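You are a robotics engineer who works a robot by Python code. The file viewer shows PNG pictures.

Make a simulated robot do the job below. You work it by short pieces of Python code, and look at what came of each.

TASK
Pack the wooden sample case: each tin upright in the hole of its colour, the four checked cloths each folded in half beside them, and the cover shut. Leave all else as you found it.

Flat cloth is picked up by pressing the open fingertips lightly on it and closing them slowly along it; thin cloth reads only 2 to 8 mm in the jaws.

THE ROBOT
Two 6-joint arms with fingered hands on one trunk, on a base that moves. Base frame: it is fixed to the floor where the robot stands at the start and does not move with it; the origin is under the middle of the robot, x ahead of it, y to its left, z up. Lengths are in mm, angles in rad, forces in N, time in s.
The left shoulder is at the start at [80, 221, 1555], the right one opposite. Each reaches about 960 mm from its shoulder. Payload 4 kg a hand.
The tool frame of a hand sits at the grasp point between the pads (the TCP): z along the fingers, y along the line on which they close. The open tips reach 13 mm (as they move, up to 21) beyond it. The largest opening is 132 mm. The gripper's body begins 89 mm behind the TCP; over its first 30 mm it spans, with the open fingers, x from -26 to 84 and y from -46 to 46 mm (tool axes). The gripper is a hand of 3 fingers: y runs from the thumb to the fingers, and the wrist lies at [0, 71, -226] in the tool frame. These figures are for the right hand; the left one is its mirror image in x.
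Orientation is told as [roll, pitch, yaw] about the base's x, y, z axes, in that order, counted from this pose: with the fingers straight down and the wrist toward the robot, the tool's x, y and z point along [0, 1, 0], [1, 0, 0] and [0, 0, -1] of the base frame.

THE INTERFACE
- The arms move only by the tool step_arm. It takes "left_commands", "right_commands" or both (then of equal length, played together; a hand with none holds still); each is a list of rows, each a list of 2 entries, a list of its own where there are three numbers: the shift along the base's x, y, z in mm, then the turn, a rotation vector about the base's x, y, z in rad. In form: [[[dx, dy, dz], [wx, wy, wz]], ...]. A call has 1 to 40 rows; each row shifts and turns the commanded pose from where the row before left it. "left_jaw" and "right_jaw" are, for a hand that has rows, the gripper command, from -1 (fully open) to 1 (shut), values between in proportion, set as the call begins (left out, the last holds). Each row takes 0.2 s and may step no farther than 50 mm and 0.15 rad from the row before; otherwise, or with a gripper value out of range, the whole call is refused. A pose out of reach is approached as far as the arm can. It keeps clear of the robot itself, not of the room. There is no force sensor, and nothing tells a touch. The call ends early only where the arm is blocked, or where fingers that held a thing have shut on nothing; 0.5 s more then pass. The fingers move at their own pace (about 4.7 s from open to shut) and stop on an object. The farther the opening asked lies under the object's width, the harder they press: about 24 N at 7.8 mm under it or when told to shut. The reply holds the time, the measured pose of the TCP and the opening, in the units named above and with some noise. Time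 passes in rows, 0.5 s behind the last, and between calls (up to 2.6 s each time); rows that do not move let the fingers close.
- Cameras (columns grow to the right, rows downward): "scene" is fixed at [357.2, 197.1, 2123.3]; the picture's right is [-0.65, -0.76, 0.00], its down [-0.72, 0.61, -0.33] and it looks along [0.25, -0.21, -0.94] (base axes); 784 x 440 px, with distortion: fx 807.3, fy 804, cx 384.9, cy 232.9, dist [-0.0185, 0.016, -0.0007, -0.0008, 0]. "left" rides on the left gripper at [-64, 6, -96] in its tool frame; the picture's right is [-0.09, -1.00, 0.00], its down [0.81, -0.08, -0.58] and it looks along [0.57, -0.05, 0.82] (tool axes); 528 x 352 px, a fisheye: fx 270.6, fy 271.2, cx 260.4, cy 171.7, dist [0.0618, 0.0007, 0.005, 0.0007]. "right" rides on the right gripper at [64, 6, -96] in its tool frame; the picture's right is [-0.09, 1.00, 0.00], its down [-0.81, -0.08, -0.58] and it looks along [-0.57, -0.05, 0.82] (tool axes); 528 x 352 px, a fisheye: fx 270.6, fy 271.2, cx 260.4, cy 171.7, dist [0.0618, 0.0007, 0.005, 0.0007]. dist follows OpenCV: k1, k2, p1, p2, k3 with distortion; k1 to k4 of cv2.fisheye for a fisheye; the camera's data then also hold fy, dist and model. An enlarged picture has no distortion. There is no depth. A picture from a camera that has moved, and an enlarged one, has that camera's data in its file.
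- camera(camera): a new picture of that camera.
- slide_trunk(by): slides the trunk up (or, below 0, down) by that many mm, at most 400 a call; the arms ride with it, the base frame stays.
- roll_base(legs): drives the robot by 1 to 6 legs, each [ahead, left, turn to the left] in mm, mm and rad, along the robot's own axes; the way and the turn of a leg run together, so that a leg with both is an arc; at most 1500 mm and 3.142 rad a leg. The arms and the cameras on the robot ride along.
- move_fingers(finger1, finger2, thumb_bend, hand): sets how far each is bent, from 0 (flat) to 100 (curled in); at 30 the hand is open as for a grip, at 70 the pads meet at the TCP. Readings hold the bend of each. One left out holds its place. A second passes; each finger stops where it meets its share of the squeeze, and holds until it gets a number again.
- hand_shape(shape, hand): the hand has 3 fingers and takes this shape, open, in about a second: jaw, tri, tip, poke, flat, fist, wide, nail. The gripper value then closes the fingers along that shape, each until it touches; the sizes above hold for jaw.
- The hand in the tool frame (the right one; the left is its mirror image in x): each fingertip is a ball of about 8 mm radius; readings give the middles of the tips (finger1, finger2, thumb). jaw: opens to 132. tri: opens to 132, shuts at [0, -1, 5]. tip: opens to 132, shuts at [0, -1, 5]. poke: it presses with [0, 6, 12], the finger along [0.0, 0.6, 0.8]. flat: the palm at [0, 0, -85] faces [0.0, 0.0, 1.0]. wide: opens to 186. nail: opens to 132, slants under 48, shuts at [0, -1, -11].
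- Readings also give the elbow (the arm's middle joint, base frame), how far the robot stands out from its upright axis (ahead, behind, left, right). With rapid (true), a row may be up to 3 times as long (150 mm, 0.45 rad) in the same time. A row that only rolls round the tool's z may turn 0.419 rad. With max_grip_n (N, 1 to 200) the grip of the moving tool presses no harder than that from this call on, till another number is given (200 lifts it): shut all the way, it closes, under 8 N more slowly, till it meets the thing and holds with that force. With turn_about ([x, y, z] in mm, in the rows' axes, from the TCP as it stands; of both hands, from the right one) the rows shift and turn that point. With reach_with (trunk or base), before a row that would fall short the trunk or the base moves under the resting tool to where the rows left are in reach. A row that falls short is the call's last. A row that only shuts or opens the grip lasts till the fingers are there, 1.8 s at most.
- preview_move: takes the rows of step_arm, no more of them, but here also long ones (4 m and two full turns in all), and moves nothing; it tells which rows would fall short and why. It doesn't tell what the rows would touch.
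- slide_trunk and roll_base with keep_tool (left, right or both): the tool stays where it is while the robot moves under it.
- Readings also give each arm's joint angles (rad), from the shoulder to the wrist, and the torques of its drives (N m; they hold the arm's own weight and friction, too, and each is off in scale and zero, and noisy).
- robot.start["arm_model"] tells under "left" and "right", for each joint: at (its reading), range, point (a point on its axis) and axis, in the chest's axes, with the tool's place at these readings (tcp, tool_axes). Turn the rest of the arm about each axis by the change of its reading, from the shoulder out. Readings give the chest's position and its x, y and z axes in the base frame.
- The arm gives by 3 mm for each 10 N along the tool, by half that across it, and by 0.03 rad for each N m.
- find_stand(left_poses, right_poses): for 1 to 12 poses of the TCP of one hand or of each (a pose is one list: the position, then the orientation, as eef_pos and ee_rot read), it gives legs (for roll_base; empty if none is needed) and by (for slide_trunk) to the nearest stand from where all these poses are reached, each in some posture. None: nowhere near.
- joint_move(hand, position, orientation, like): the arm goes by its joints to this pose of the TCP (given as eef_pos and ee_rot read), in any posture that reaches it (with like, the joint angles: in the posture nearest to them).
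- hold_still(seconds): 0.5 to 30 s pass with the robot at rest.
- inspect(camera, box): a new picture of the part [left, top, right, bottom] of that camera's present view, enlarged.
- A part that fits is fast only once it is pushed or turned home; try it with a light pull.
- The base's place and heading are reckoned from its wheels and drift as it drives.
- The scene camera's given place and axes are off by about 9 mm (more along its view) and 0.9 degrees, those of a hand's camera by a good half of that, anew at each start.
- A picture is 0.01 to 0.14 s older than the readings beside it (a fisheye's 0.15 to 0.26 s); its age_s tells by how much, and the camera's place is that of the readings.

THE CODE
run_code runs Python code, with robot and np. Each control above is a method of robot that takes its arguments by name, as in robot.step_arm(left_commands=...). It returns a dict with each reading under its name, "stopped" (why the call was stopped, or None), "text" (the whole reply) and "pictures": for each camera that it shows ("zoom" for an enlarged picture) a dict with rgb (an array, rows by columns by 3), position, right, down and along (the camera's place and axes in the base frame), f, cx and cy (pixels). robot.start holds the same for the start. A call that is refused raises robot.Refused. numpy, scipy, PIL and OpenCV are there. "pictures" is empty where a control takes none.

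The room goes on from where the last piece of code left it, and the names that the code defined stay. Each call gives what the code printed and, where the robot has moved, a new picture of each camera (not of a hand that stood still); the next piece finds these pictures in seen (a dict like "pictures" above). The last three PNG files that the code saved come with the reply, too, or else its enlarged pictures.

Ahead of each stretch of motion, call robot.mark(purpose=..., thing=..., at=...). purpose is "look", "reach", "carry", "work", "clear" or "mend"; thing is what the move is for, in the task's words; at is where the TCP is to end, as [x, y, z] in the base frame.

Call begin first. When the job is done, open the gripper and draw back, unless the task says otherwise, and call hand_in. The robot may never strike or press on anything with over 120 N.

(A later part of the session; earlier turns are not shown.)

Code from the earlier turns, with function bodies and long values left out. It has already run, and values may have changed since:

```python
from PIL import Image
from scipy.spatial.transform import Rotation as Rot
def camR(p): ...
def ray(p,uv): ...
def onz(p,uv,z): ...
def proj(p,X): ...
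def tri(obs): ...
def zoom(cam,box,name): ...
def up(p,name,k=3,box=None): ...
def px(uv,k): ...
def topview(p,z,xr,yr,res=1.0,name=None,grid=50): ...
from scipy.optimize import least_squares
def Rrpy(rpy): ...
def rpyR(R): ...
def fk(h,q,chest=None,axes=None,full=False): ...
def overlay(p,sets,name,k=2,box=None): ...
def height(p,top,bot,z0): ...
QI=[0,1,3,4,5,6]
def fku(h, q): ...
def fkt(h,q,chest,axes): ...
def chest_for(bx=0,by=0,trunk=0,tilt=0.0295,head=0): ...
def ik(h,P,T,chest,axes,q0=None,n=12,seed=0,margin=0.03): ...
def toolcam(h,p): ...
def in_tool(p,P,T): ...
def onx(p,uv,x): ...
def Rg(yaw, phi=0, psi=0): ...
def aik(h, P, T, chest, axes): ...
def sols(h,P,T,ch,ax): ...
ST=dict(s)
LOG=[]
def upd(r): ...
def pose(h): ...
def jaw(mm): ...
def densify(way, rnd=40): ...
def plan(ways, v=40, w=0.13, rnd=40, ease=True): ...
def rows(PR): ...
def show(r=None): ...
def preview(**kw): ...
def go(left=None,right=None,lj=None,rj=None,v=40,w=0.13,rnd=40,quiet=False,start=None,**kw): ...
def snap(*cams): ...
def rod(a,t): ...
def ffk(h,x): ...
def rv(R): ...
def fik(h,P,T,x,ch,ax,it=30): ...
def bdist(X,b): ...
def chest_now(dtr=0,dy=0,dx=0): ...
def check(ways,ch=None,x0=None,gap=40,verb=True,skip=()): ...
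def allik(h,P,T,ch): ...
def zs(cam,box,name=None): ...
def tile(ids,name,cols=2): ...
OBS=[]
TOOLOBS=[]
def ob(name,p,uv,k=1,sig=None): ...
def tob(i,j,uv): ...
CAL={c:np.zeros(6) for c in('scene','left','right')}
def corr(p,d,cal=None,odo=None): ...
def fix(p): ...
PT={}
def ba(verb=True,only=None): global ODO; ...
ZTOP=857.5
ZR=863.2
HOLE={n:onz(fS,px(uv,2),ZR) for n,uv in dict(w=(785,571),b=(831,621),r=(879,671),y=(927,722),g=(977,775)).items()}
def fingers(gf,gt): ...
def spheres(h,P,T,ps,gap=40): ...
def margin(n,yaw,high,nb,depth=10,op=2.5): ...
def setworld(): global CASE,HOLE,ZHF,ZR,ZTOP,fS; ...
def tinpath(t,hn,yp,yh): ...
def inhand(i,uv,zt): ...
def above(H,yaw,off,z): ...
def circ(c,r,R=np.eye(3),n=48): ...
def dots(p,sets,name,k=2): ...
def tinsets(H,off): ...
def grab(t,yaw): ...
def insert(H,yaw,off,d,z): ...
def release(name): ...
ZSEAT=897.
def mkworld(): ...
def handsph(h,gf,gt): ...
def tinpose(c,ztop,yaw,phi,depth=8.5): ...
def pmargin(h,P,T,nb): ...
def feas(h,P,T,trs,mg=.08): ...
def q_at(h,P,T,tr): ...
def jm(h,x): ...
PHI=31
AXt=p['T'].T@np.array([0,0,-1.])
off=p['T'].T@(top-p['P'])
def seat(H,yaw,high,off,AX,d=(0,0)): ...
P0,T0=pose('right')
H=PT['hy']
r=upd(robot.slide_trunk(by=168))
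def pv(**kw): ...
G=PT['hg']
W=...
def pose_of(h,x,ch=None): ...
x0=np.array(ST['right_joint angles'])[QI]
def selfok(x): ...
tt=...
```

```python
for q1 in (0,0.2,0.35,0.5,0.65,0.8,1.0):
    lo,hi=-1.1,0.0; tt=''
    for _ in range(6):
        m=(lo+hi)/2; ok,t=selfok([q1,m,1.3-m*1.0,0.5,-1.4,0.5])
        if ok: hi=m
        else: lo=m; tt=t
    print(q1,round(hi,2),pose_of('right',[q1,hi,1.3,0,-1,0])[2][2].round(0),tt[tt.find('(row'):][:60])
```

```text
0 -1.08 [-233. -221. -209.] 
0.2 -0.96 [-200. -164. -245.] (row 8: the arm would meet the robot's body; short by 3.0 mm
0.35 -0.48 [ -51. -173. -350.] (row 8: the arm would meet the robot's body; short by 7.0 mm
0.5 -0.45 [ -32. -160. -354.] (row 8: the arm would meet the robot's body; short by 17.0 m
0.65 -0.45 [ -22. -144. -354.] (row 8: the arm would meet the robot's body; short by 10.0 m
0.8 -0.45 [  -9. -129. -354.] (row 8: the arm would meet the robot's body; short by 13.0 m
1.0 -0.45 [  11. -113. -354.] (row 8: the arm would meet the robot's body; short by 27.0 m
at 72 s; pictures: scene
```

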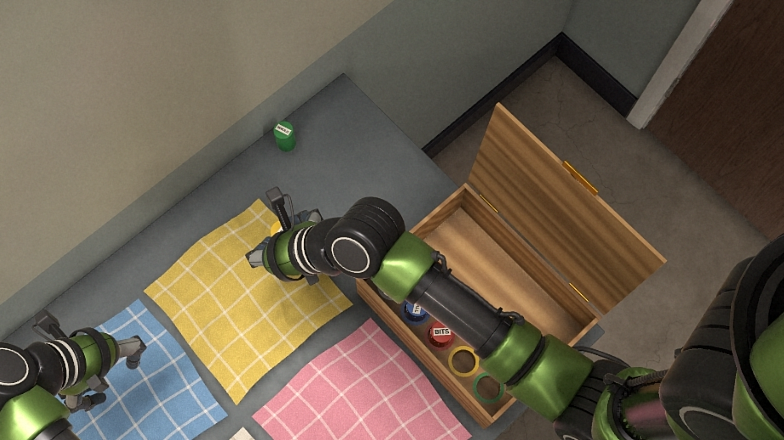

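```python
f3=fix(LOG[3]); f2=fix(LOG[2])
print('leg foot',onz(f3,px((210,334),2),0),'leg upper',[onz(f3,px((45,520),2),z) for z in (700,750)])
up(LOG[3],'a.png',8,(0,150,120,320)); up(LOG[2],'b.png',6,(0,0,200,50))
for uv in [(45,12),(60,18),(82,17),(100,14),(130,6),(150,1)]: print(uv,[onz(f2,uv,z)[:2].round(0).tolist() for z in (20,100,200)])
up(LOG[6],'c.png',2)
```

```text
leg foot [ 346.72 -230.43    0.  ] leg upper [array([ 343.84, -230.2 ,  700.  ]), array([ 385.21, -251.49,  750.  ])]
(45, 12) [[-458.0, -149.0], [-375.0, -162.0], [-272.0, -179.0]]
(60, 18) [[-378.0, -196.0], [-302.0, -206.0], [-207.0, -217.0]]
(82, 17) [[-258.0, -221.0], [-192.0, -228.0], [-109.0, -237.0]]
(100, 14) [[-166.0, -229.0], [-108.0, -236.0], [-34.0, -244.0]]
(130, 6) [[-25.0, -228.0], [22.0, -235.0], [81.0, -243.0]]
(150, 1) [[61.0, -226.0], [101.0, -233.0], [151.0, -242.0]]
at 72 s; pictures: a.png, b.png, c.png
```

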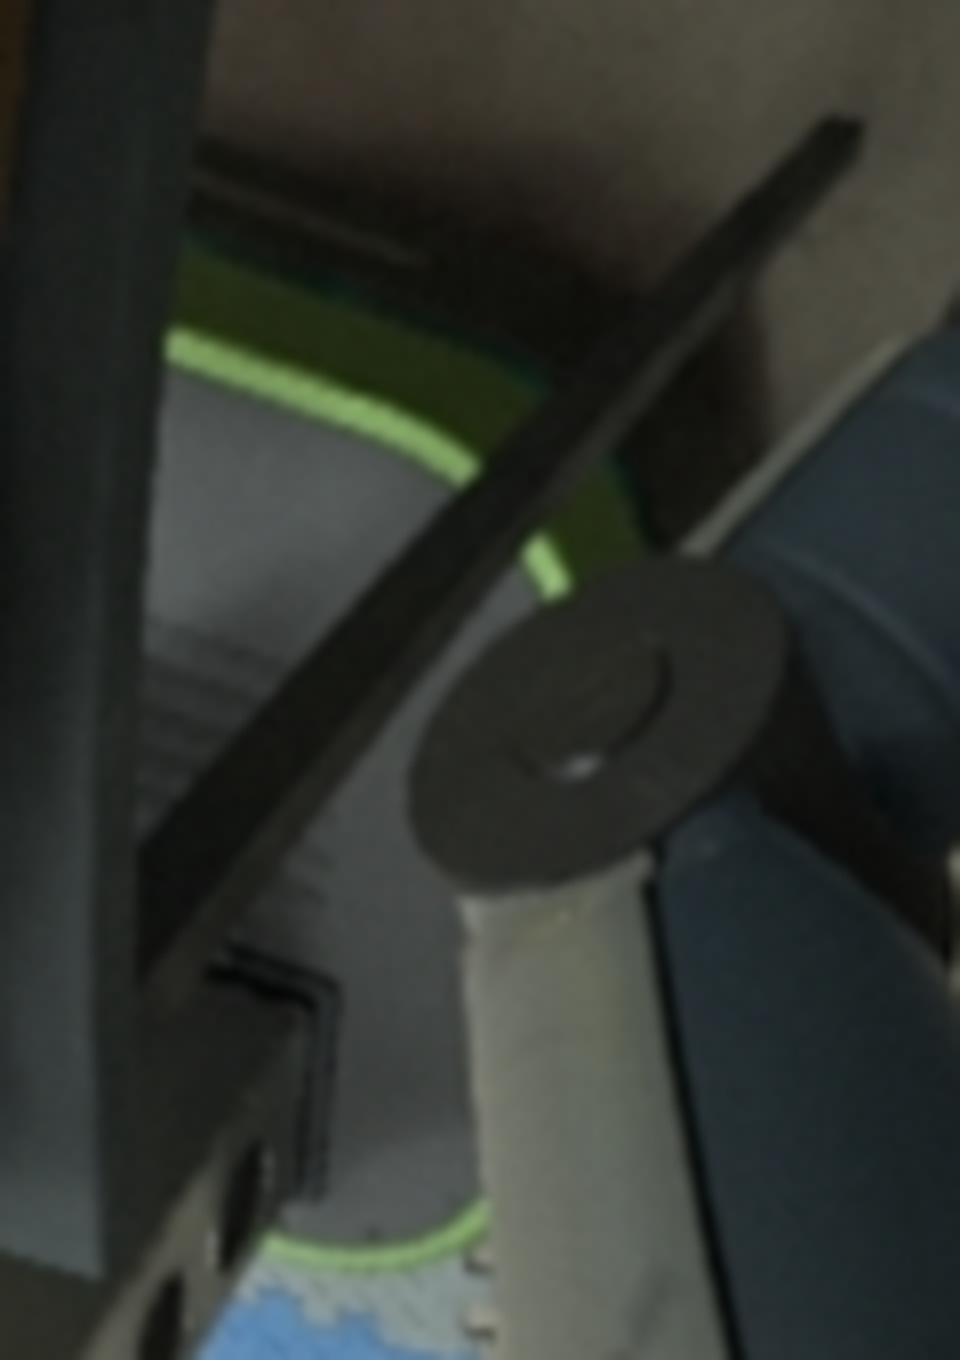

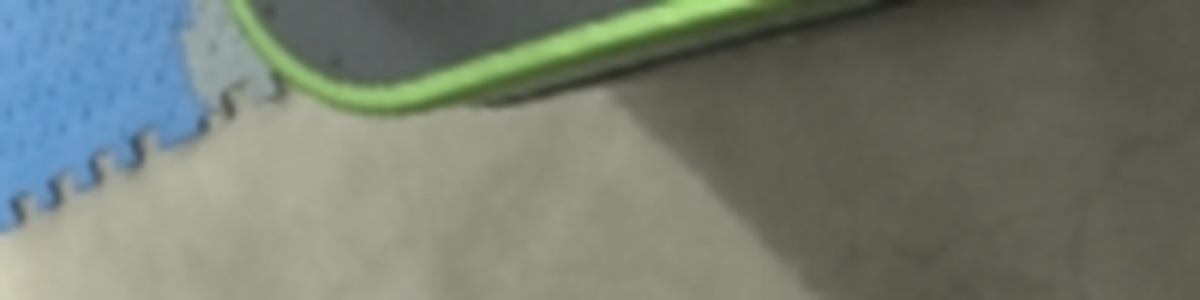

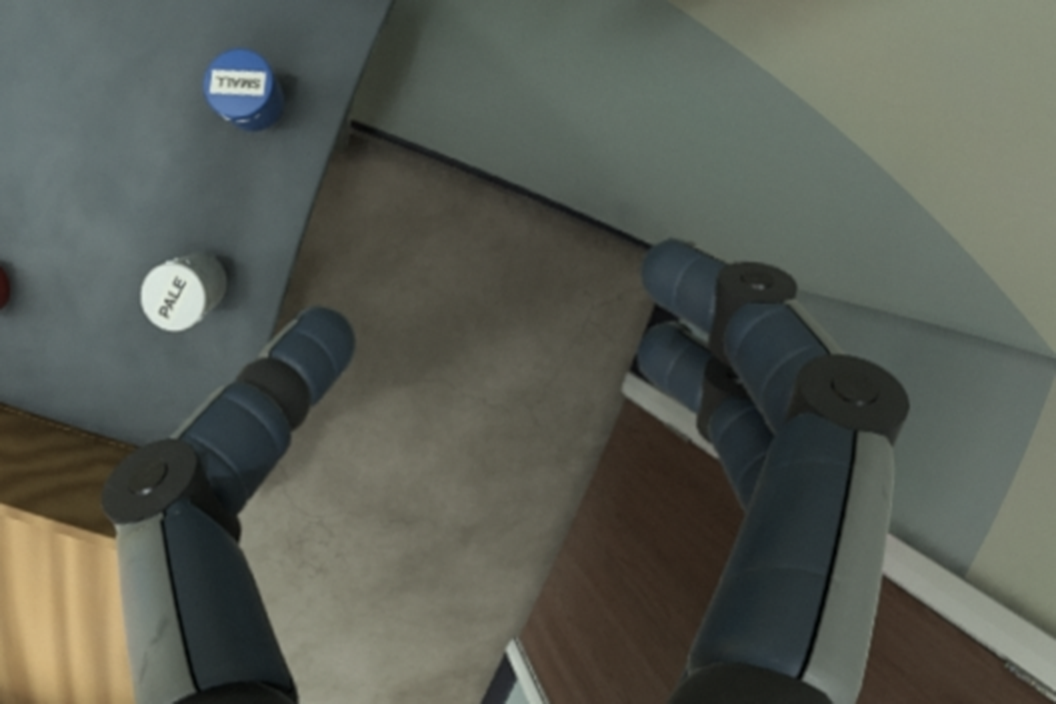

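```python
def chs(dx,by,tr):
    c,ax=chest_now(); return c+np.array([dx-141,by-150,0])+ax[2]*(tr-(c[2]-1557)),ax
def q_any(h,P,T,ch):
    for q7 in (0,2,-2):
        x,e,ps=fik(h,np.array(P,float),T,[0,.3,1.3,0,-1.2,q7],*ch,it=30); x[3:]=(x[3:]+np.pi)%(2*np.pi)-np.pi
        if e<1 and x[4]<0: return x
def okq(h,x,mg=.05): return x is not None and jm(h,x)>mg and x[2]>.35 and not(x[0]>.2 and x[1]<-.43)
def trs(h,P,T,dx,by,sg=None):
    o=[tr for tr in (28,-40,-100,-160,-220,-280) for x in [q_any(h,P,T,chs(dx,by,tr))] if okq(h,x) and (sg is None or x[5]*sg>0)]
    return (o[0],o[-1]) if o else None
Tl=lambda yaw,lean: Rot.from_euler('x',-np.radians(lean)).as_matrix()@Rg(yaw)   # top of the hand toward +y
for dx,by in ((140,90),(140,60),(110,60),(90,60)):
    print('---',dx,by)
    print(' yellow hole',trs('right',*seat(H,-42,60,off,AXt),dx,by),'green hole',[trs('right',*tinpose(PT['hg'],ZSEAT+hi,-52,31,7),dx,by) for hi in (12,60)],'green pick',trs('right',*tinpose(PT['tg'],ZTOP,-114,31,7),dx,by))
    for n,P in (('yel',(757,250,812)),('pink',(468,242,812)),('white',(455,512,812)),('blue',(740,522,812))):
        print(' L',n,[(y,trs('left',P,Rg(y),dx,by,1)) for y in (180,172,164)],' R',trs('right',(P[0],P[1]-200,812),Rg(180),dx,by,-1))
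    print(' along x: L far',trs('left',(852,155,812),Rg(92),dx,by),'R near',trs('right',(652,150,812),Rg(-88),dx,by),'pink L',trs('left',(565,143,812),Rg(92),dx,by),'R',trs('right',(368,140,812),Rg(-88),dx,by))
    print(' case L',trs('left',(592,-190,935),Tl(92,15),dx,by),trs('left',(592,-110,830),Tl(92,5),dx,by),'R+90',trs('right',(392,-200,935),Tl(92,15),dx,by),trs('right',(392,-120,830),Tl(92,5),dx,by),trs('right',(392,-100,1030),Tl(92,10),dx,by),
          'R-90',trs('right',(392,-200,935),Tl(-88,25),dx,by),trs('right',(392,-120,830),Tl(-88,10),dx,by),trs('right',(392,-100,1030),Tl(-88,20),dx,by))
```

```text
--- 140 90
 yellow hole None green hole [None, None] green pick (-100, -280)
 L yel [(180, None), (172, None), (164, (28, -160))]  R (-40, -280)
 L pink [(180, None), (172, None), (164, None)]  R (28, -280)
 L white [(180, (28, -280)), (172, (28, -280)), (164, (28, -280))]  R (28, -280)
 L blue [(180, (28, -280)), (172, (-40, -280)), (164, (-40, -280))]  R (-160, -280)
 along x: L far (-160, -280) R near (28, -280) pink L (28, -280) R (28, -280)
 case L (28, -280) (-40, -280) R+90 (28, -100) (28, -100) None R-90 None (28, -220) (28, 28)
--- 140 60
 yellow hole (28, -40) green hole [(28, -160), None] green pick (-100, -280)
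 L yel [(180, None), (172, None), (164, (28, -280))]  R (-40, -280)
 L pink [(180, None), (172, None), (164, (28, -40))]  R (28, -280)
 L white [(180, (28, -280)), (172, (28, -280)), (164, (28, -280))]  R (-40, -280)
 L blue [(180, (-40, -280)), (172, (-40, -280)), (164, (-40, -280))]  R (-220, -280)
 along x: L far (-160, -280) R near (-40, -280) pink L (28, -280) R (28, -280)
 case L (28, -280) (28, -280) R+90 (28, -40) (28, -40) None R-90 (28, -100) (28, -220) (28, -40)
--- 110 60
 yellow hole (28, -40) green hole [(28, -160), (28, -100)] green pick (-160, -280)
 L yel [(180, None), (172, None), (164, (-40, -280))]  R (-40, -280)
 L pink [(180, None), (172, None), (164, (28, -100))]  R (28, -280)
 L white [(180, (28, -280)), (172, (28, -280)), (164, (28, -280))]  R (-40, -280)
 L blue [(180, (-40, -280)), (172, (-40, -280)), (164, (-40, -280))]  R (-280, -280)
 along x: L far (-220, -280) R near (-40, -280) pink L (28, -280) R (28, -280)
 case L (28, -280) (-40, -280) R+90 (28, -40) (28, -100) None R-90 (28, -100) (28, -220) (28, -40)
--- 90 60
 yellow hole (28, -40) green hole [(28, -160), (28, -100)] green pick (-160, -280)
 L yel [(180, None), (172, None), (164, (-40, -280))]  R (-40, -280)
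 L pink [(180, None), (172, None), (164, (28, -100))]  R (28, -280)
 L white [(180, (28, -280)), (172, (28, -280)), (164, (28, -280))]  R (-40, -280)
 L blue [(180, (-40, -280)), (172, (-40, -280)), (164, (-100, -280))]  R (-280, -280)
 along x: L far (-280, -280) R near (-40, -280) pink L (28, -280) R (28, -280)
 case L (28, -280) (-40, -280) R+90 (28, -40) (28, -100) None R-90 (28, -100) (28, -220) (28, -40)
at 72 s; pictures: none, as the robot has not moved
```

```python
robot.mark(purpose='carry',thing='yellow tin',at=[688,-20,1035])
r=upd(robot.roll_base(legs=[[-31,-90,0]])); show(r); print(r['stopped'])
snap('scene','left','right')
pts=np.array([PT[k] for k in PT if k[0] in 'ck' or k in('tg','hy','hg')])
dots(LOG[-1],[(pts,(255,0,255))],'o.png'); dots(LOG[-2],[(pts,(255,0,255))],'o2.png')
```

```text
left [685.8, 280.7, 1013.7] [0.0, -0.002, 1.567] gap 42.9 q [0.14, 0.23, 0.0, 1.53, 0.71, -1.79, 1.56] tq [0.8, 13.1, -1.1, 5.8, 0.9, -0.1, 0.0]
right [690.1, -20.6, 1036.0] [0.544, 0.004, -1.745] gap 27.9 q [-0.26, -0.09, 0.0, 1.86, 0.5, -1.04, 1.7] tq [-3.4, 8.4, 0.6, 9.3, -0.1, 1.0, 0.0]
chest [157.1, 62.3, 1586.0] lean [0.0301, 0.0024] base [110.4, 58.5, 0.006] t 73.9
None
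pic 67 scene
pic 68 left
pic 69 right
at 74 s; pictures: scene, right, left, o.png, o2.png
```

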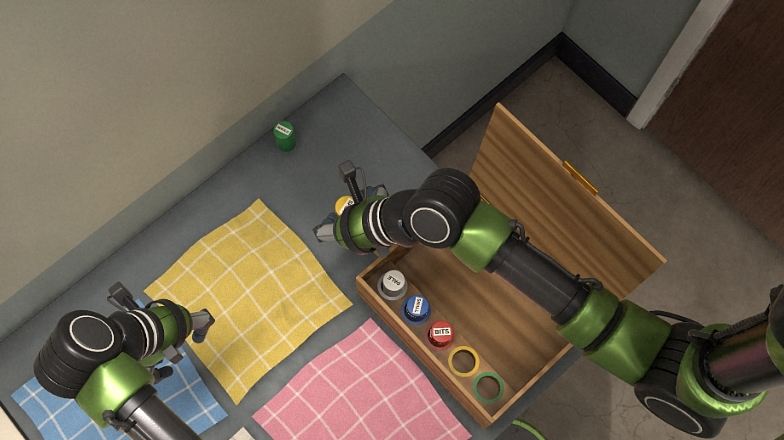

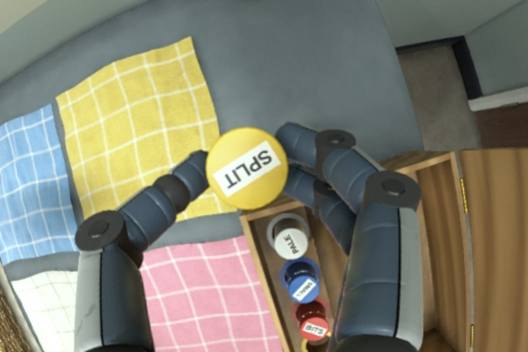

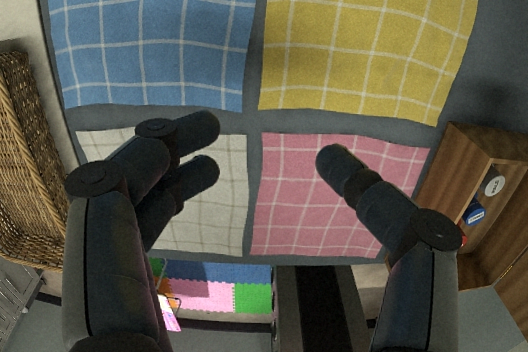

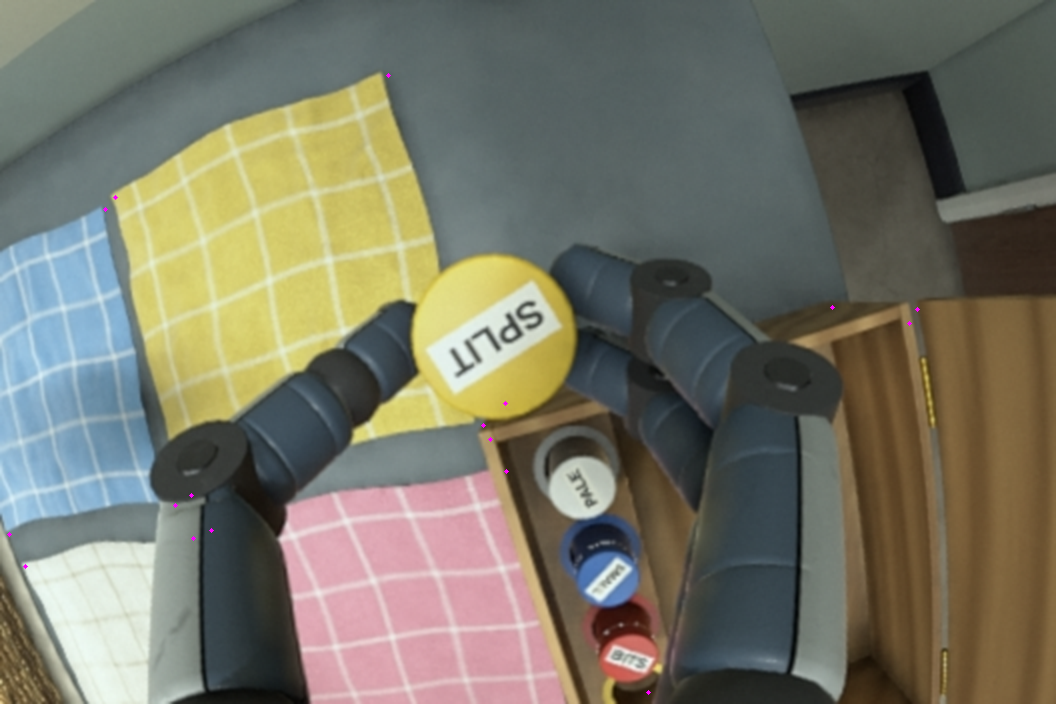

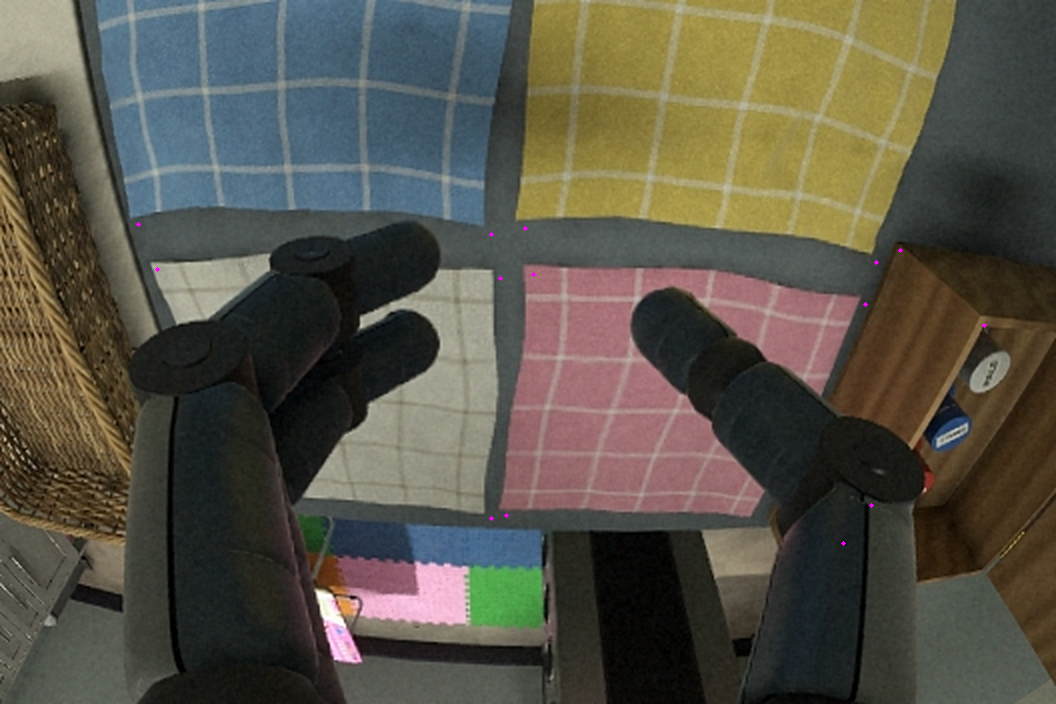

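```python
a=len(LOG)
zs('right',[160,10,230,80]);zs('right',[25,70,95,140]);zs('right',[225,195,335,305]);zs('right',[425,130,505,225]);zs('right',[275,290,345,352]);zs('right',[430,300,510,352])
print(tile(range(a,a+6),'z1.png',3))
a=len(LOG)
zs('left',[220,90,290,160]);zs('left',[410,100,515,230]);zs('left',[45,85,115,155]);zs('left',[215,225,285,285]);zs('scene',[370,262,470,362])
print(tile(range(a,a+4),'z2.png',2)); Image.fromarray(LOG[-1]['rgb']).save('z3.png')
```

```text
zoom 70 right [160, 10, 230, 80] (528, 528, 3) 1555.7
zoom 71 right [25, 70, 95, 140] (528, 528, 3) 1119.6
zoom 72 right [225, 195, 335, 305] (528, 528, 3) 1168.0
zoom 73 right [425, 130, 505, 225] (528, 528, 3) 1044.1
zoom 74 right [275, 290, 345, 352] (528, 528, 3) 1650.7
zoom 75 right [430, 300, 510, 352] (528, 528, 3) 780.5
(528, 528)
zoom 76 left [220, 90, 290, 160] (528, 528, 3) 1969.7
zoom 77 left [410, 100, 515, 230] (528, 528, 3) 784.2
zoom 78 left [45, 85, 115, 155] (528, 528, 3) 1275.6
zoom 79 left [215, 225, 285, 285] (528, 528, 3) 1930.4
zoom 80 scene [370, 262, 470, 362] (443, 784, 3) 3558.2
(528, 528)
at 74 s; pictures: z1.png, z2.png, z3.png
```

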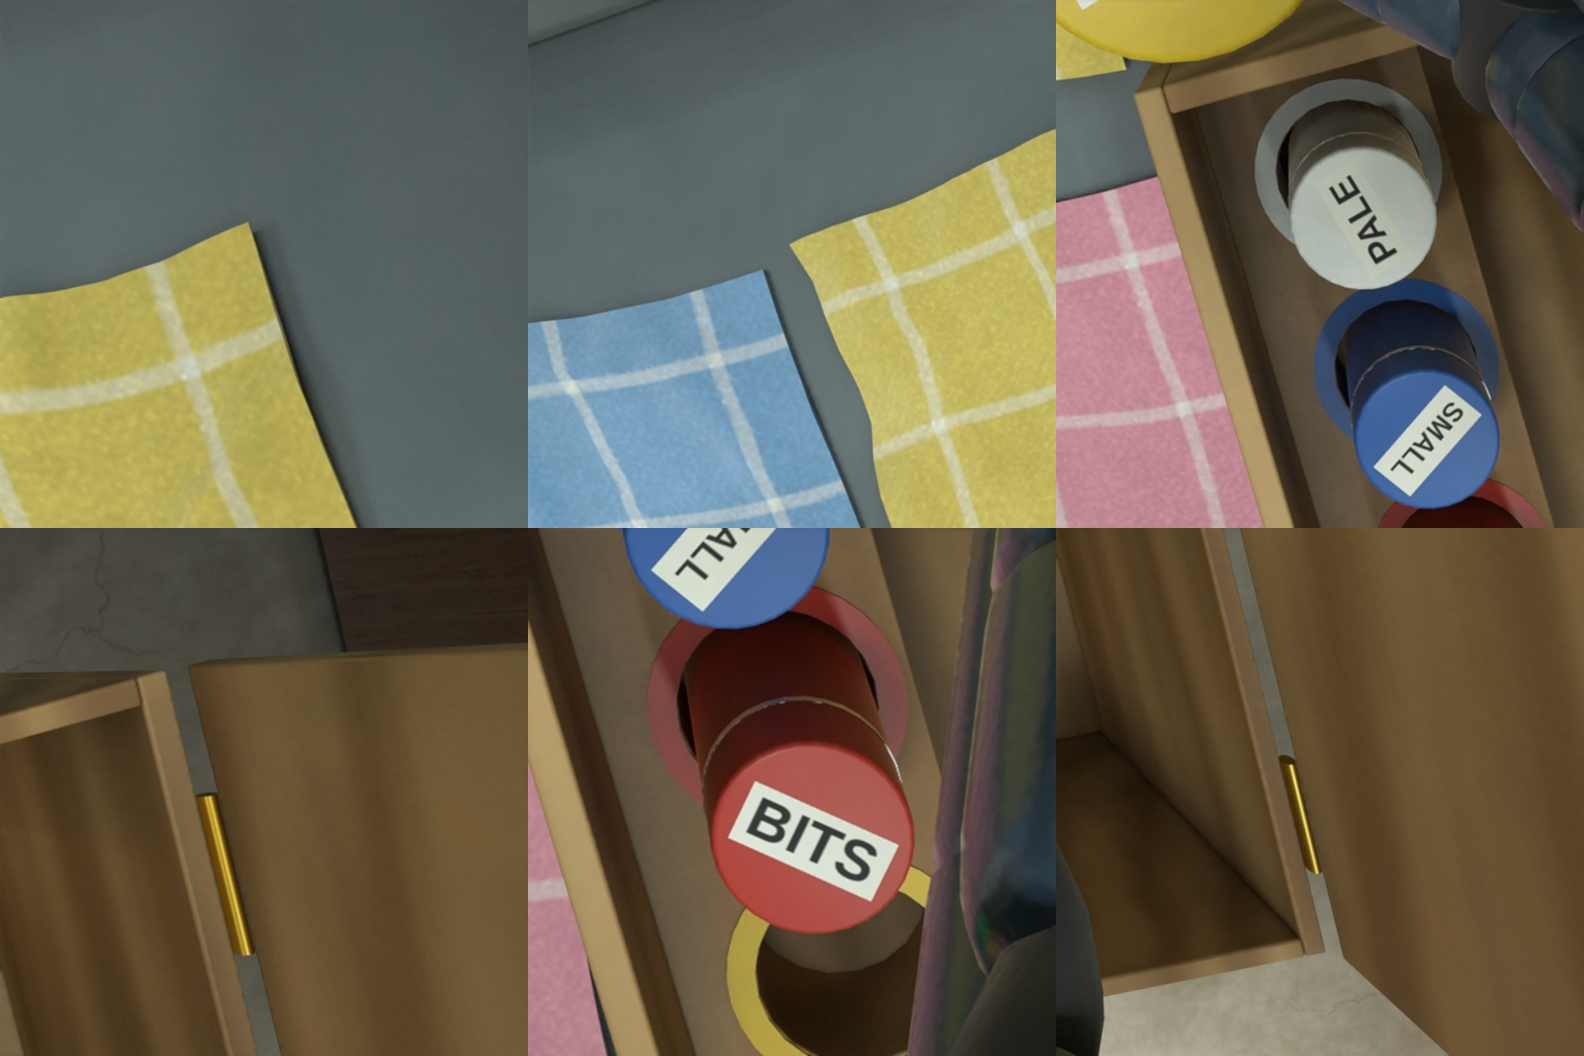

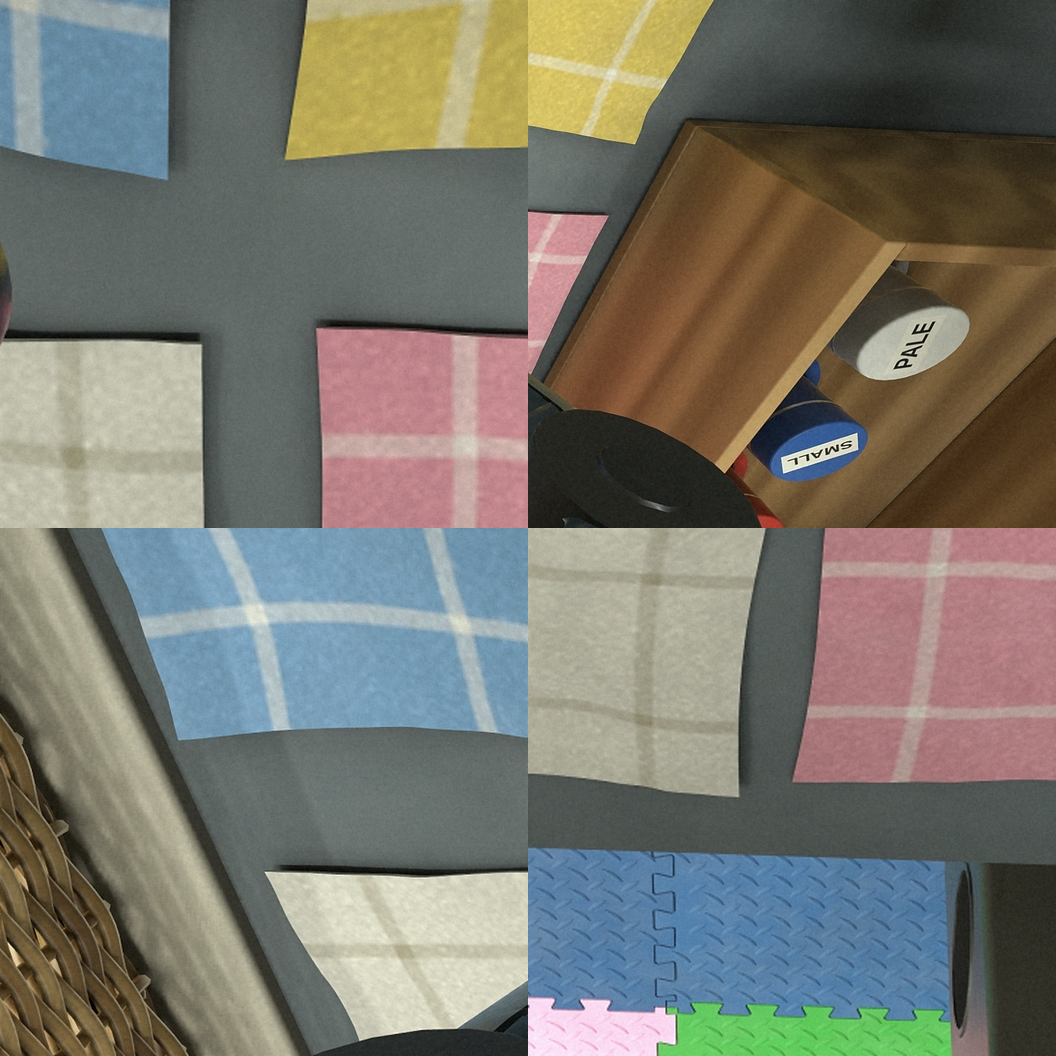

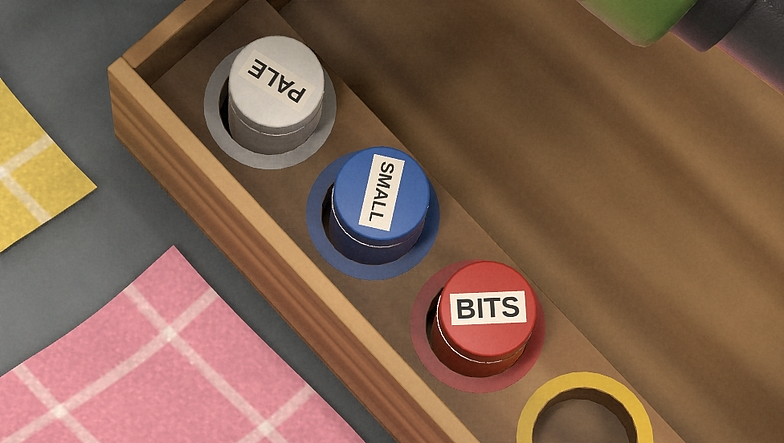

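```python
D={'cyFR':[(70,(249,222))],'cyFL':[(71,(262,244))],'cbFR':[(71,(235,269))],'kFLt':[(72,(79,94)),(77,(362,241))],'hw':[(72,(292,171))],'hb':[(72,(350,370))],
'sw':[(72,(307,218)),(77,(386,343)),(80,(276,80)),(48,(279,276))],'sb':[(72,(372,440)),(77,(292,453)),(80,(383,193))],'sr':[(74,(285,313)),(80,(488,308))],
'cyNR':[(72,(70,70)),(77,(107,144))],'kFRt':[(73,(165,143))],'kFRi':[(73,(141,178))],'hgA':[(73,(207,267))],'hgB':[(73,(242,425))],'hr':[(74,(250,177))],
'cbNR':[(76,(167,180))],'cyNL':[(76,(285,159))],'cwFR':[(76,(201,345))],'cpFL':[(76,(317,328))],'cpFR':[(77,(80,215)),(80,(173,245))],'kFLb':[(77,(161,121))],
'cbNL':[(78,(178,212))],'cwFL':[(78,(265,343))],'cwNR':[(79,(211,269))],'cpNL':[(79,(265,254))],'ty':[(63,px((475,335),2)),(61,(334,256))],'tr':[(56,(240,235))],'tb':[(49,(241,246))],'tg':[(62,(284,321))]}
for n,l in D.items():
    for p,uv in l: ob(n,p,uv)
CUR=2
def ses(p):
    if 'ses' not in p: b=p['base']; p['ses']=0 if b[0]<50 else (1 if b[1]>100 else 2)
    return p['ses']
SES={0:np.zeros(6),1:np.zeros(6),2:np.zeros(6)}; CEN=np.array([600,0,800.])
def corr(p,d,cal=None,odo=None):
    c=CAL[p['cam']]; o=np.array(p['position'],float); R=Rot.from_rotvec(c[3:]).as_matrix()
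    if p['cam']=='scene': return o+c[:3],d@R.T
    T=p['T']; o=o+T@c[:3]; d=d@(T@R@T.T).T
    g=SES[ses(p)]; G=Rot.from_rotvec(g[3:]).as_matrix(); return G@(o-CEN)+CEN+g[:3],d@G.T
PRI=np.r_[[10,10,10,.015,.015,.015],[5,5,5,.007,.007,.007]*2]
def ba(verb=True,only=None):
    names=sorted({o[0] for o in OBS}); ix={n:i for i,n in enumerate(names)}
    X0=[]
    for n in names:
        A=np.zeros((3,3));b=np.zeros(3)
        for m,p,d,sg in OBS:
            if m==n: o,dd=corr(p,d);M=np.eye(3)-np.outer(dd,dd);A+=M;b+=M@o
        X0.append(PT[n] if n in PT else np.linalg.solve(A,b))
    pics=[]
    for o in OBS:
        if o[1]['cam']!='scene' and not any(np.allclose(o[1]['P'],k,atol=1.5) for k in pics): pics.append(o[1]['P'])
    nP=len(pics); nX=len(names); old=[k for k in SES if k!=CUR]; nS=len(old); b0=18+6*nS
    pid=np.array([(nP if o[1]['cam']=='scene' else int(np.argmin([np.linalg.norm(o[1]['P']-k) for k in pics]))) for o in OBS]+[nP]*len(TOOLOBS))
    al=[(o[1],o[2],o[3]) for o in OBS]+[(p,d,.008) for p,ft,d in TOOLOBS]
    O=np.array([a[0]['position'] for a in al],float);Dd=np.array([a[1] for a in al]);SG=np.array([a[2] for a in al])
    TT=np.array([a[0]['T'] if a[0]['cam']!='scene' else np.eye(3) for a in al]); ci=np.array([['scene','left','right'].index(a[0]['cam']) for a in al])
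    si=np.array([nS if(o[1]['cam']=='scene' or ses(o[1])==CUR) else old.index(ses(o[1])) for o in OBS]+[nS]*len(TOOLOBS)); xi=np.array([ix[o[0]] for o in OBS])
    XT=np.array([p['P']+p['T']@ft for p,ft,d in TOOLOBS])
    grp=[([ix[n] for n in names if n[0]==c and (len(n)==2 or c=='c')],sg) for c,sg in(('t',.3),('h',.3),('c',1.5))]
    def res(v):
        cal=v[:18].reshape(3,6)[ci]; S=v[18:b0].reshape(-1,6); X=v[b0:b0+3*nX].reshape(-1,3); E=v[b0+3*nX:].reshape(-1,6); Ee=np.vstack([E,np.zeros(6)])[pid]; Ss=np.vstack([S,np.zeros(6)])[si]
        o=O+np.einsum('nij,nj->ni',TT,cal[:,:3])+Ee[:,:3]; d=Rot.from_rotvec(np.einsum('nij,nj->ni',TT,cal[:,3:])+Ee[:,3:]).apply(Dd)
        G=Rot.from_rotvec(Ss[:,3:]); o=G.apply(o-CEN)+CEN+Ss[:,:3]; d=G.apply(d)
        u=np.vstack([X[xi],XT])-o; r=np.cross(u/np.linalg.norm(u,axis=1)[:,None],d)/SG[:,None]
        return np.concatenate([r.ravel(),v[:18]/PRI,(S/np.array([8,8,.7,.001,.001,.01])).ravel(),(E/np.array([.6,.6,.6,.002,.002,.002])).ravel()]+[(X[g,2]-X[g,2].mean())/sg for g,sg in grp])
    v0=np.concatenate([CAL['scene'],CAL['left'],CAL['right']]+[SES[k] for k in old]+[np.ravel(X0),np.zeros(6*nP)])
    sc=np.r_[[1,1,1,.003,.003,.003]*(3+nS),np.ones(3*nX),[1,1,1,.003,.003,.003]*nP]
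    r=least_squares(res,v0,x_scale=sc,loss='soft_l1',f_scale=2,max_nfev=60); v=r.x
    CAL.update(scene=v[:6],left=v[6:12],right=v[12:18])
    for i,k in enumerate(old): SES[k]=v[18+6*i:24+6*i]
    cov=np.sqrt(np.diag(np.linalg.inv(r.jac.T@r.jac)))
    for n in names: PT[n]=v[b0+3*ix[n]:b0+3+3*ix[n]]
    e=np.linalg.norm(r.fun[:3*len(al)].reshape(-1,3),axis=1)
    if verb:
        for c in CAL: print(c,CAL[c][:3].round(1),np.degrees(CAL[c][3:]).round(2))
        for k in old: print('ses',k,SES[k][:3].round(1),np.degrees(SES[k][3:]).round(2))
        print('rms',np.sqrt((e**2).mean()).round(2),'tool',e[len(OBS):].round(1))
        print('bad',[(OBS[i][0],OBS[i][1]['cam'],round(float(e[i]),1)) for i in range(len(OBS)) if e[i]>3])
        for n in names:
            if only is None or n[0] in only: print(n,PT[n].round(1),cov[b0+3*ix[n]:b0+3+3*ix[n]].round(1),end=' | ')
        print()
ba(); ZT=PT['kFLb'][2]; setworld(); print(HOLE)
```

```text
scene [-0.1  2.6 -1. ] [0.11 0.5  0.45]
left [ 0.   4.1 -3.7] [ 0.02  0.04 -0.06]
right [ 8.8  7.2 -6.8] [ 0.25 -0.31 -0.63]
ses 0 [ 4.5  7.5 -0. ] [-0.    0.    0.12]
ses 1 [ 3.8  4.7 -0.2] [ 0.01  0.02 -0.01]
rms 0.83 tool [1.7 1.1 1.2 1.  0.8 0.8 1.6 0.9 0.6]
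bad [('tW', 'right', 3.6)]
cbFL [866.7 553.2 804.1] [2.  2.1 1.9] | cbFR [870.5 304.2 801.3] [1.4 1.9 1.7] | cbNL [614.3 549.7 805.2] [1.6 2.3 1.9] | cbNR [618.5 301.4 805.2] [1.  0.9 1.5] | cpFL [592.9 273.8 804. ] [1.1 0.9 1.5] | cpFR [596.2  25.1 803.3] [1.  1.1 1.5] | cpNL [343.5 272.8 803.4] [2.2 1.3 1.7] | cwFL [579.  542.2 804.3] [1.7 2.2 1.8] | cwFR [588.5 293.9 805.1] [1.1 0.9 1.5] | cwNR [337.8 286.3 804.4] [2.3 1.3 1.7] | cyFL [874.7 289.1 804.2] [1.4 1.7 1.5] | cyFR [884.3  39.8 805.7] [1.1 1.1 1.4] | cyNL [623.6 281.8 804.2] [1.  0.9 1.4] | cyNR [631.7  33.1 805.2] [0.9 0.9 1.3] | hb [547.5 -30.2 862.3] [1.  0.9 1.2] | hg [382.5 -37.3 862.3] [1.2 1.2 1.2] | hgA [ 621.7 -228.4  900.9] [1.1 1.1 1.4] | hgB [ 581.4 -229.9  901.3] [1.1 1.1 1.4] | hr [492.6 -32.8 862.3] [1.1 1.  1.2] | hw [602.7 -27.9 862.4] [0.9 0.9 1.2] | hy [438.6 -35.3 862.3] [1.6 1.5 1.2] | kFLb [642.8  14.8 803.4] [0.9 0.9 1.3] | kFLt [643.   14.7 899.9] [0.8 0.8 1.1] | kFRb [ 652.  -225.1  802.9] [1.5 1.  1.8] | kFRi [ 646.3 -218.   900.3] [1.  1.  1.2] | kFRt [ 653.1 -224.9  900.2] [1.  1.  1.2] | sb [546.5 -31.7 895.9] [1.  0.9 1.4] | sr [491.6 -33.2 896.6] [1.1 0.9 1.5] | sw [602.1 -29.  896.4] [0.9 0.8 1.4] | tW [ 814.7 -177.5  857.2] [1.1 1.1 1.1] | tb [ 874.5 -185.5  856.9] [1.1 1.  1.1] | tg [939.1 -63.2 857. ] [1.1 1.2 1.1] | tr [717.1 -56.2 856.9] [0.9 0.9 1. ] | tw [ 767.8 -191.1  857. ] [1.3 1.1 1.1] | ty [933.1 184.4 857. ] [1.  1.2 1.1] | 
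{'w': array([603.89, -28.14, 862.26]), 'b': array([548.68, -29.79, 862.26]), 'r': array([493.52, -32.61, 862.26]), 'y': array([438.81, -34.86, 862.26]), 'g': array([382.98, -37.21, 862.26])}
at 74 s; pictures: none, as the robot has not moved
```

```python
ZSEAT=896.4; H=(PT['hy']+HOLE['y'])/2
W=[(np.array([540,-30,985]),Rg(-72,PHI)),seat(H,-52,68,off,AXt),seat(H,-43,34,off,AXt)]
check({'right':[pose('right')]+W+[seat(H,-42,4,off,AXt)]},gap=28)
t=pv(right=W+[seat(H,-42,4,off,AXt)]); print(t)
if 'every row' in t:
    robot.mark(purpose='carry',thing='yellow tin',at=[float(v) for v in seat(H,-42,4,off,AXt)[0]])
    go(right=W,rnd=25)
    def tinsets2(H,off,AX):
        P,T=pose('right'); a=T@AX; R=Rot.from_rotvec(np.cross([0,0,-1.],a)).as_matrix(); top=P+T@off
        return [(circ([H[0],H[1],ZR],18.75),(255,0,255)),(circ([H[0],H[1],ZR],24.5),(255,0,255)),(circ(top,16.9,R),(0,255,0)),(circ(top+54*a,16.9,R),(0,255,0))]
    z=zs('right',[180,100,320,240]); dots(z,tinsets2(H,off,AXt),'o.png')
    z=zs('scene',[430,325,500,385]); dots(z,tinsets2(H,off,AXt),'o2.png')
    uv=proj(fix(snap('left')),[H[0],H[1],900]); print(uv)
```

```text
right n 10 ikerr 0.0 margin(j,row) (0.4, 5, 9) step 0.17 end [0.05, -0.43, 1.68, 0.79, -1.58, 0.34] {'wallN': (30, 58, 10), 'wallL': (4, 54, 10), 'lid': (34, 11, 10)}
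every row is in reach
left [684.5, 278.4, 1015.2] [0.0, -0.003, 1.566] gap 42.9 q [0.14, 0.23, 0.0, 1.53, 0.71, -1.79, 1.56] tq [1.2, 13.7, -1.5, 5.8, 0.8, -0.1, -0.1]
right [435.2, -39.1, 918.0] [0.534, -0.002, -0.752] gap 27.4 q [0.05, -0.48, 0.0, 1.81, 0.8, -1.63, 0.42] tq [-2.7, 1.8, 0.3, 6.6, 0.3, 0.1, 0.2]
chest [154.4, 58.9, 1586.1] lean [0.0283, 0.0002] base [110.5, 58.4, 0.006] t 76.3
 err right [-1.4 -2.   4. ] [0.003, -0.001, -0.002] rows 9
zoom 81 right [180, 100, 320, 240] (528, 528, 3) 979.9
zoom 82 scene [430, 325, 500, 385] (443, 784, 3) 5928.7
pic 83 left
[442.34 266.47]
at 76 s; pictures: scene, right, o.png, o2.png
```

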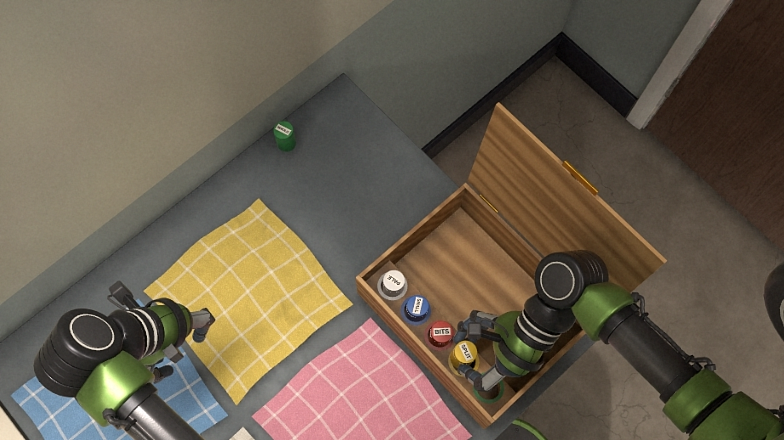

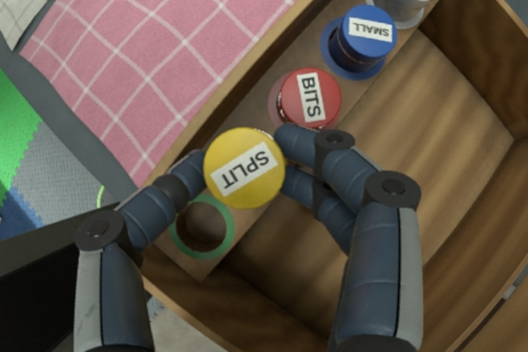

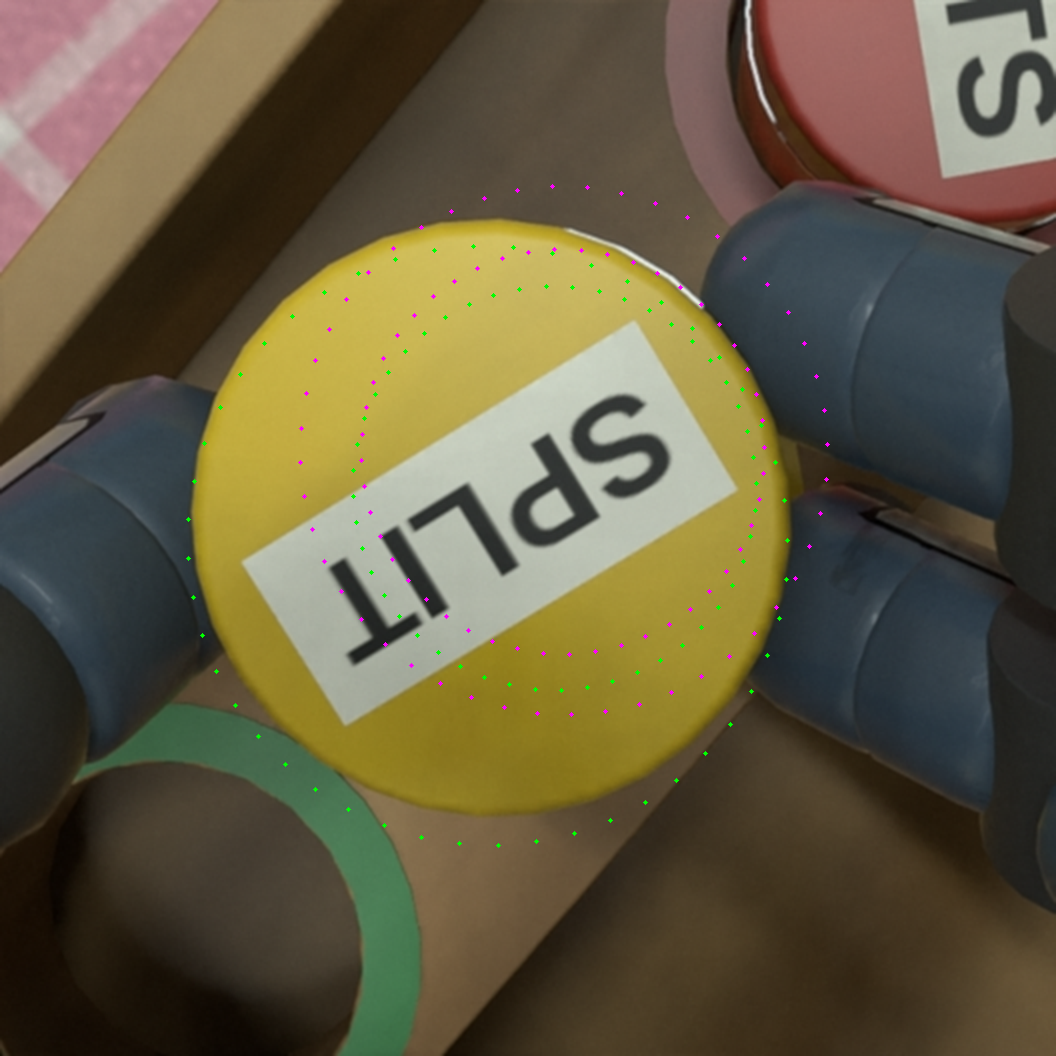

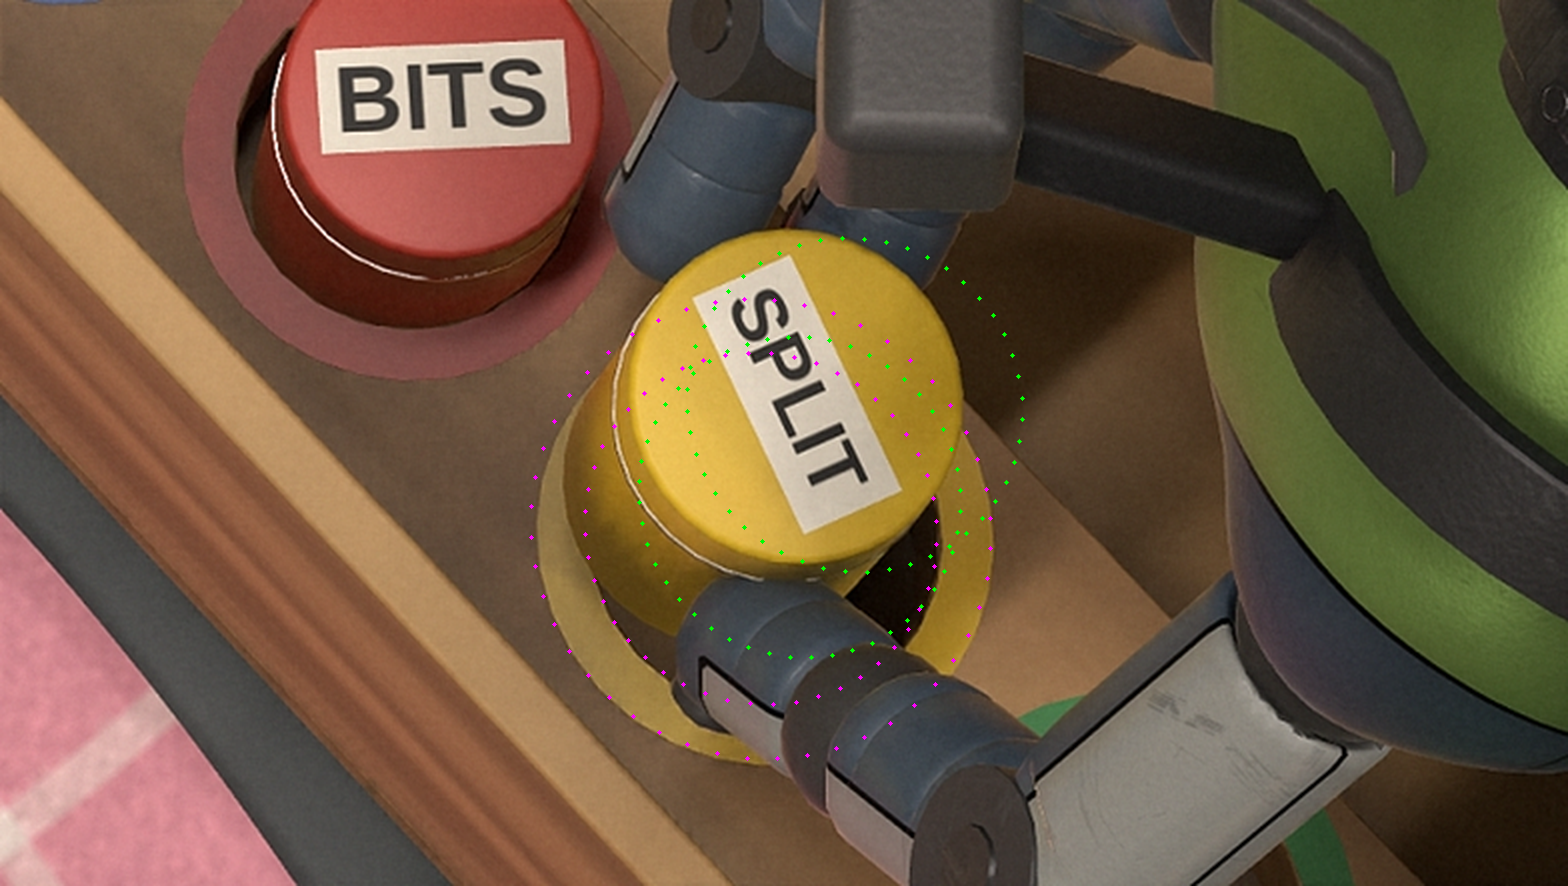

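```python
print([ (LOG[i]['position'],LOG[i]['P']) for i in (81,)])
r=upd(robot.hold_still(seconds=0.5)); show(r)
z=zs('right',[130,50,360,280]); dots(z,tinsets2(H,off,AXt)+[(circ(PT['hg'],18.75),(255,0,255)),(circ(PT['hg'],24.5),(255,0,255)),(circ(PT['sr'],16.9),(255,0,255)),(circ(PT['hr'],24.5),(255,0,255))],'o.png')
z=zs('scene',[430,325,500,385]); dots(z,tinsets2(H,off,AXt),'o2.png')
```

```text
[(array([ 444.4,  -37.1, 1033.3]), array([435.2, -39.1, 918. ]))]
left [685.2, 278.5, 1015.4] [0.0, -0.003, 1.566] gap 42.9 q [0.14, 0.23, 0.0, 1.53, 0.71, -1.79, 1.56] tq [1.1, 13.9, -1.7, 5.8, 0.8, -0.2, -0.1]
right [435.4, -39.2, 917.7] [0.529, 0.0, -0.751] gap 27.4 q [0.05, -0.47, 0.0, 1.81, 0.79, -1.63, 0.42] tq [-3.3, 0.7, 1.3, 6.9, 0.5, 0.2, 0.0]
chest [154.7, 59.0, 1586.1] lean [0.0285, 0.0002] base [110.5, 58.4, 0.006] t 76.9
zoom 84 right [130, 50, 360, 280] (528, 528, 3) 551.8
zoom 85 scene [430, 325, 500, 385] (443, 784, 3) 5928.7
at 77 s; pictures: scene, o.png, o2.png
```

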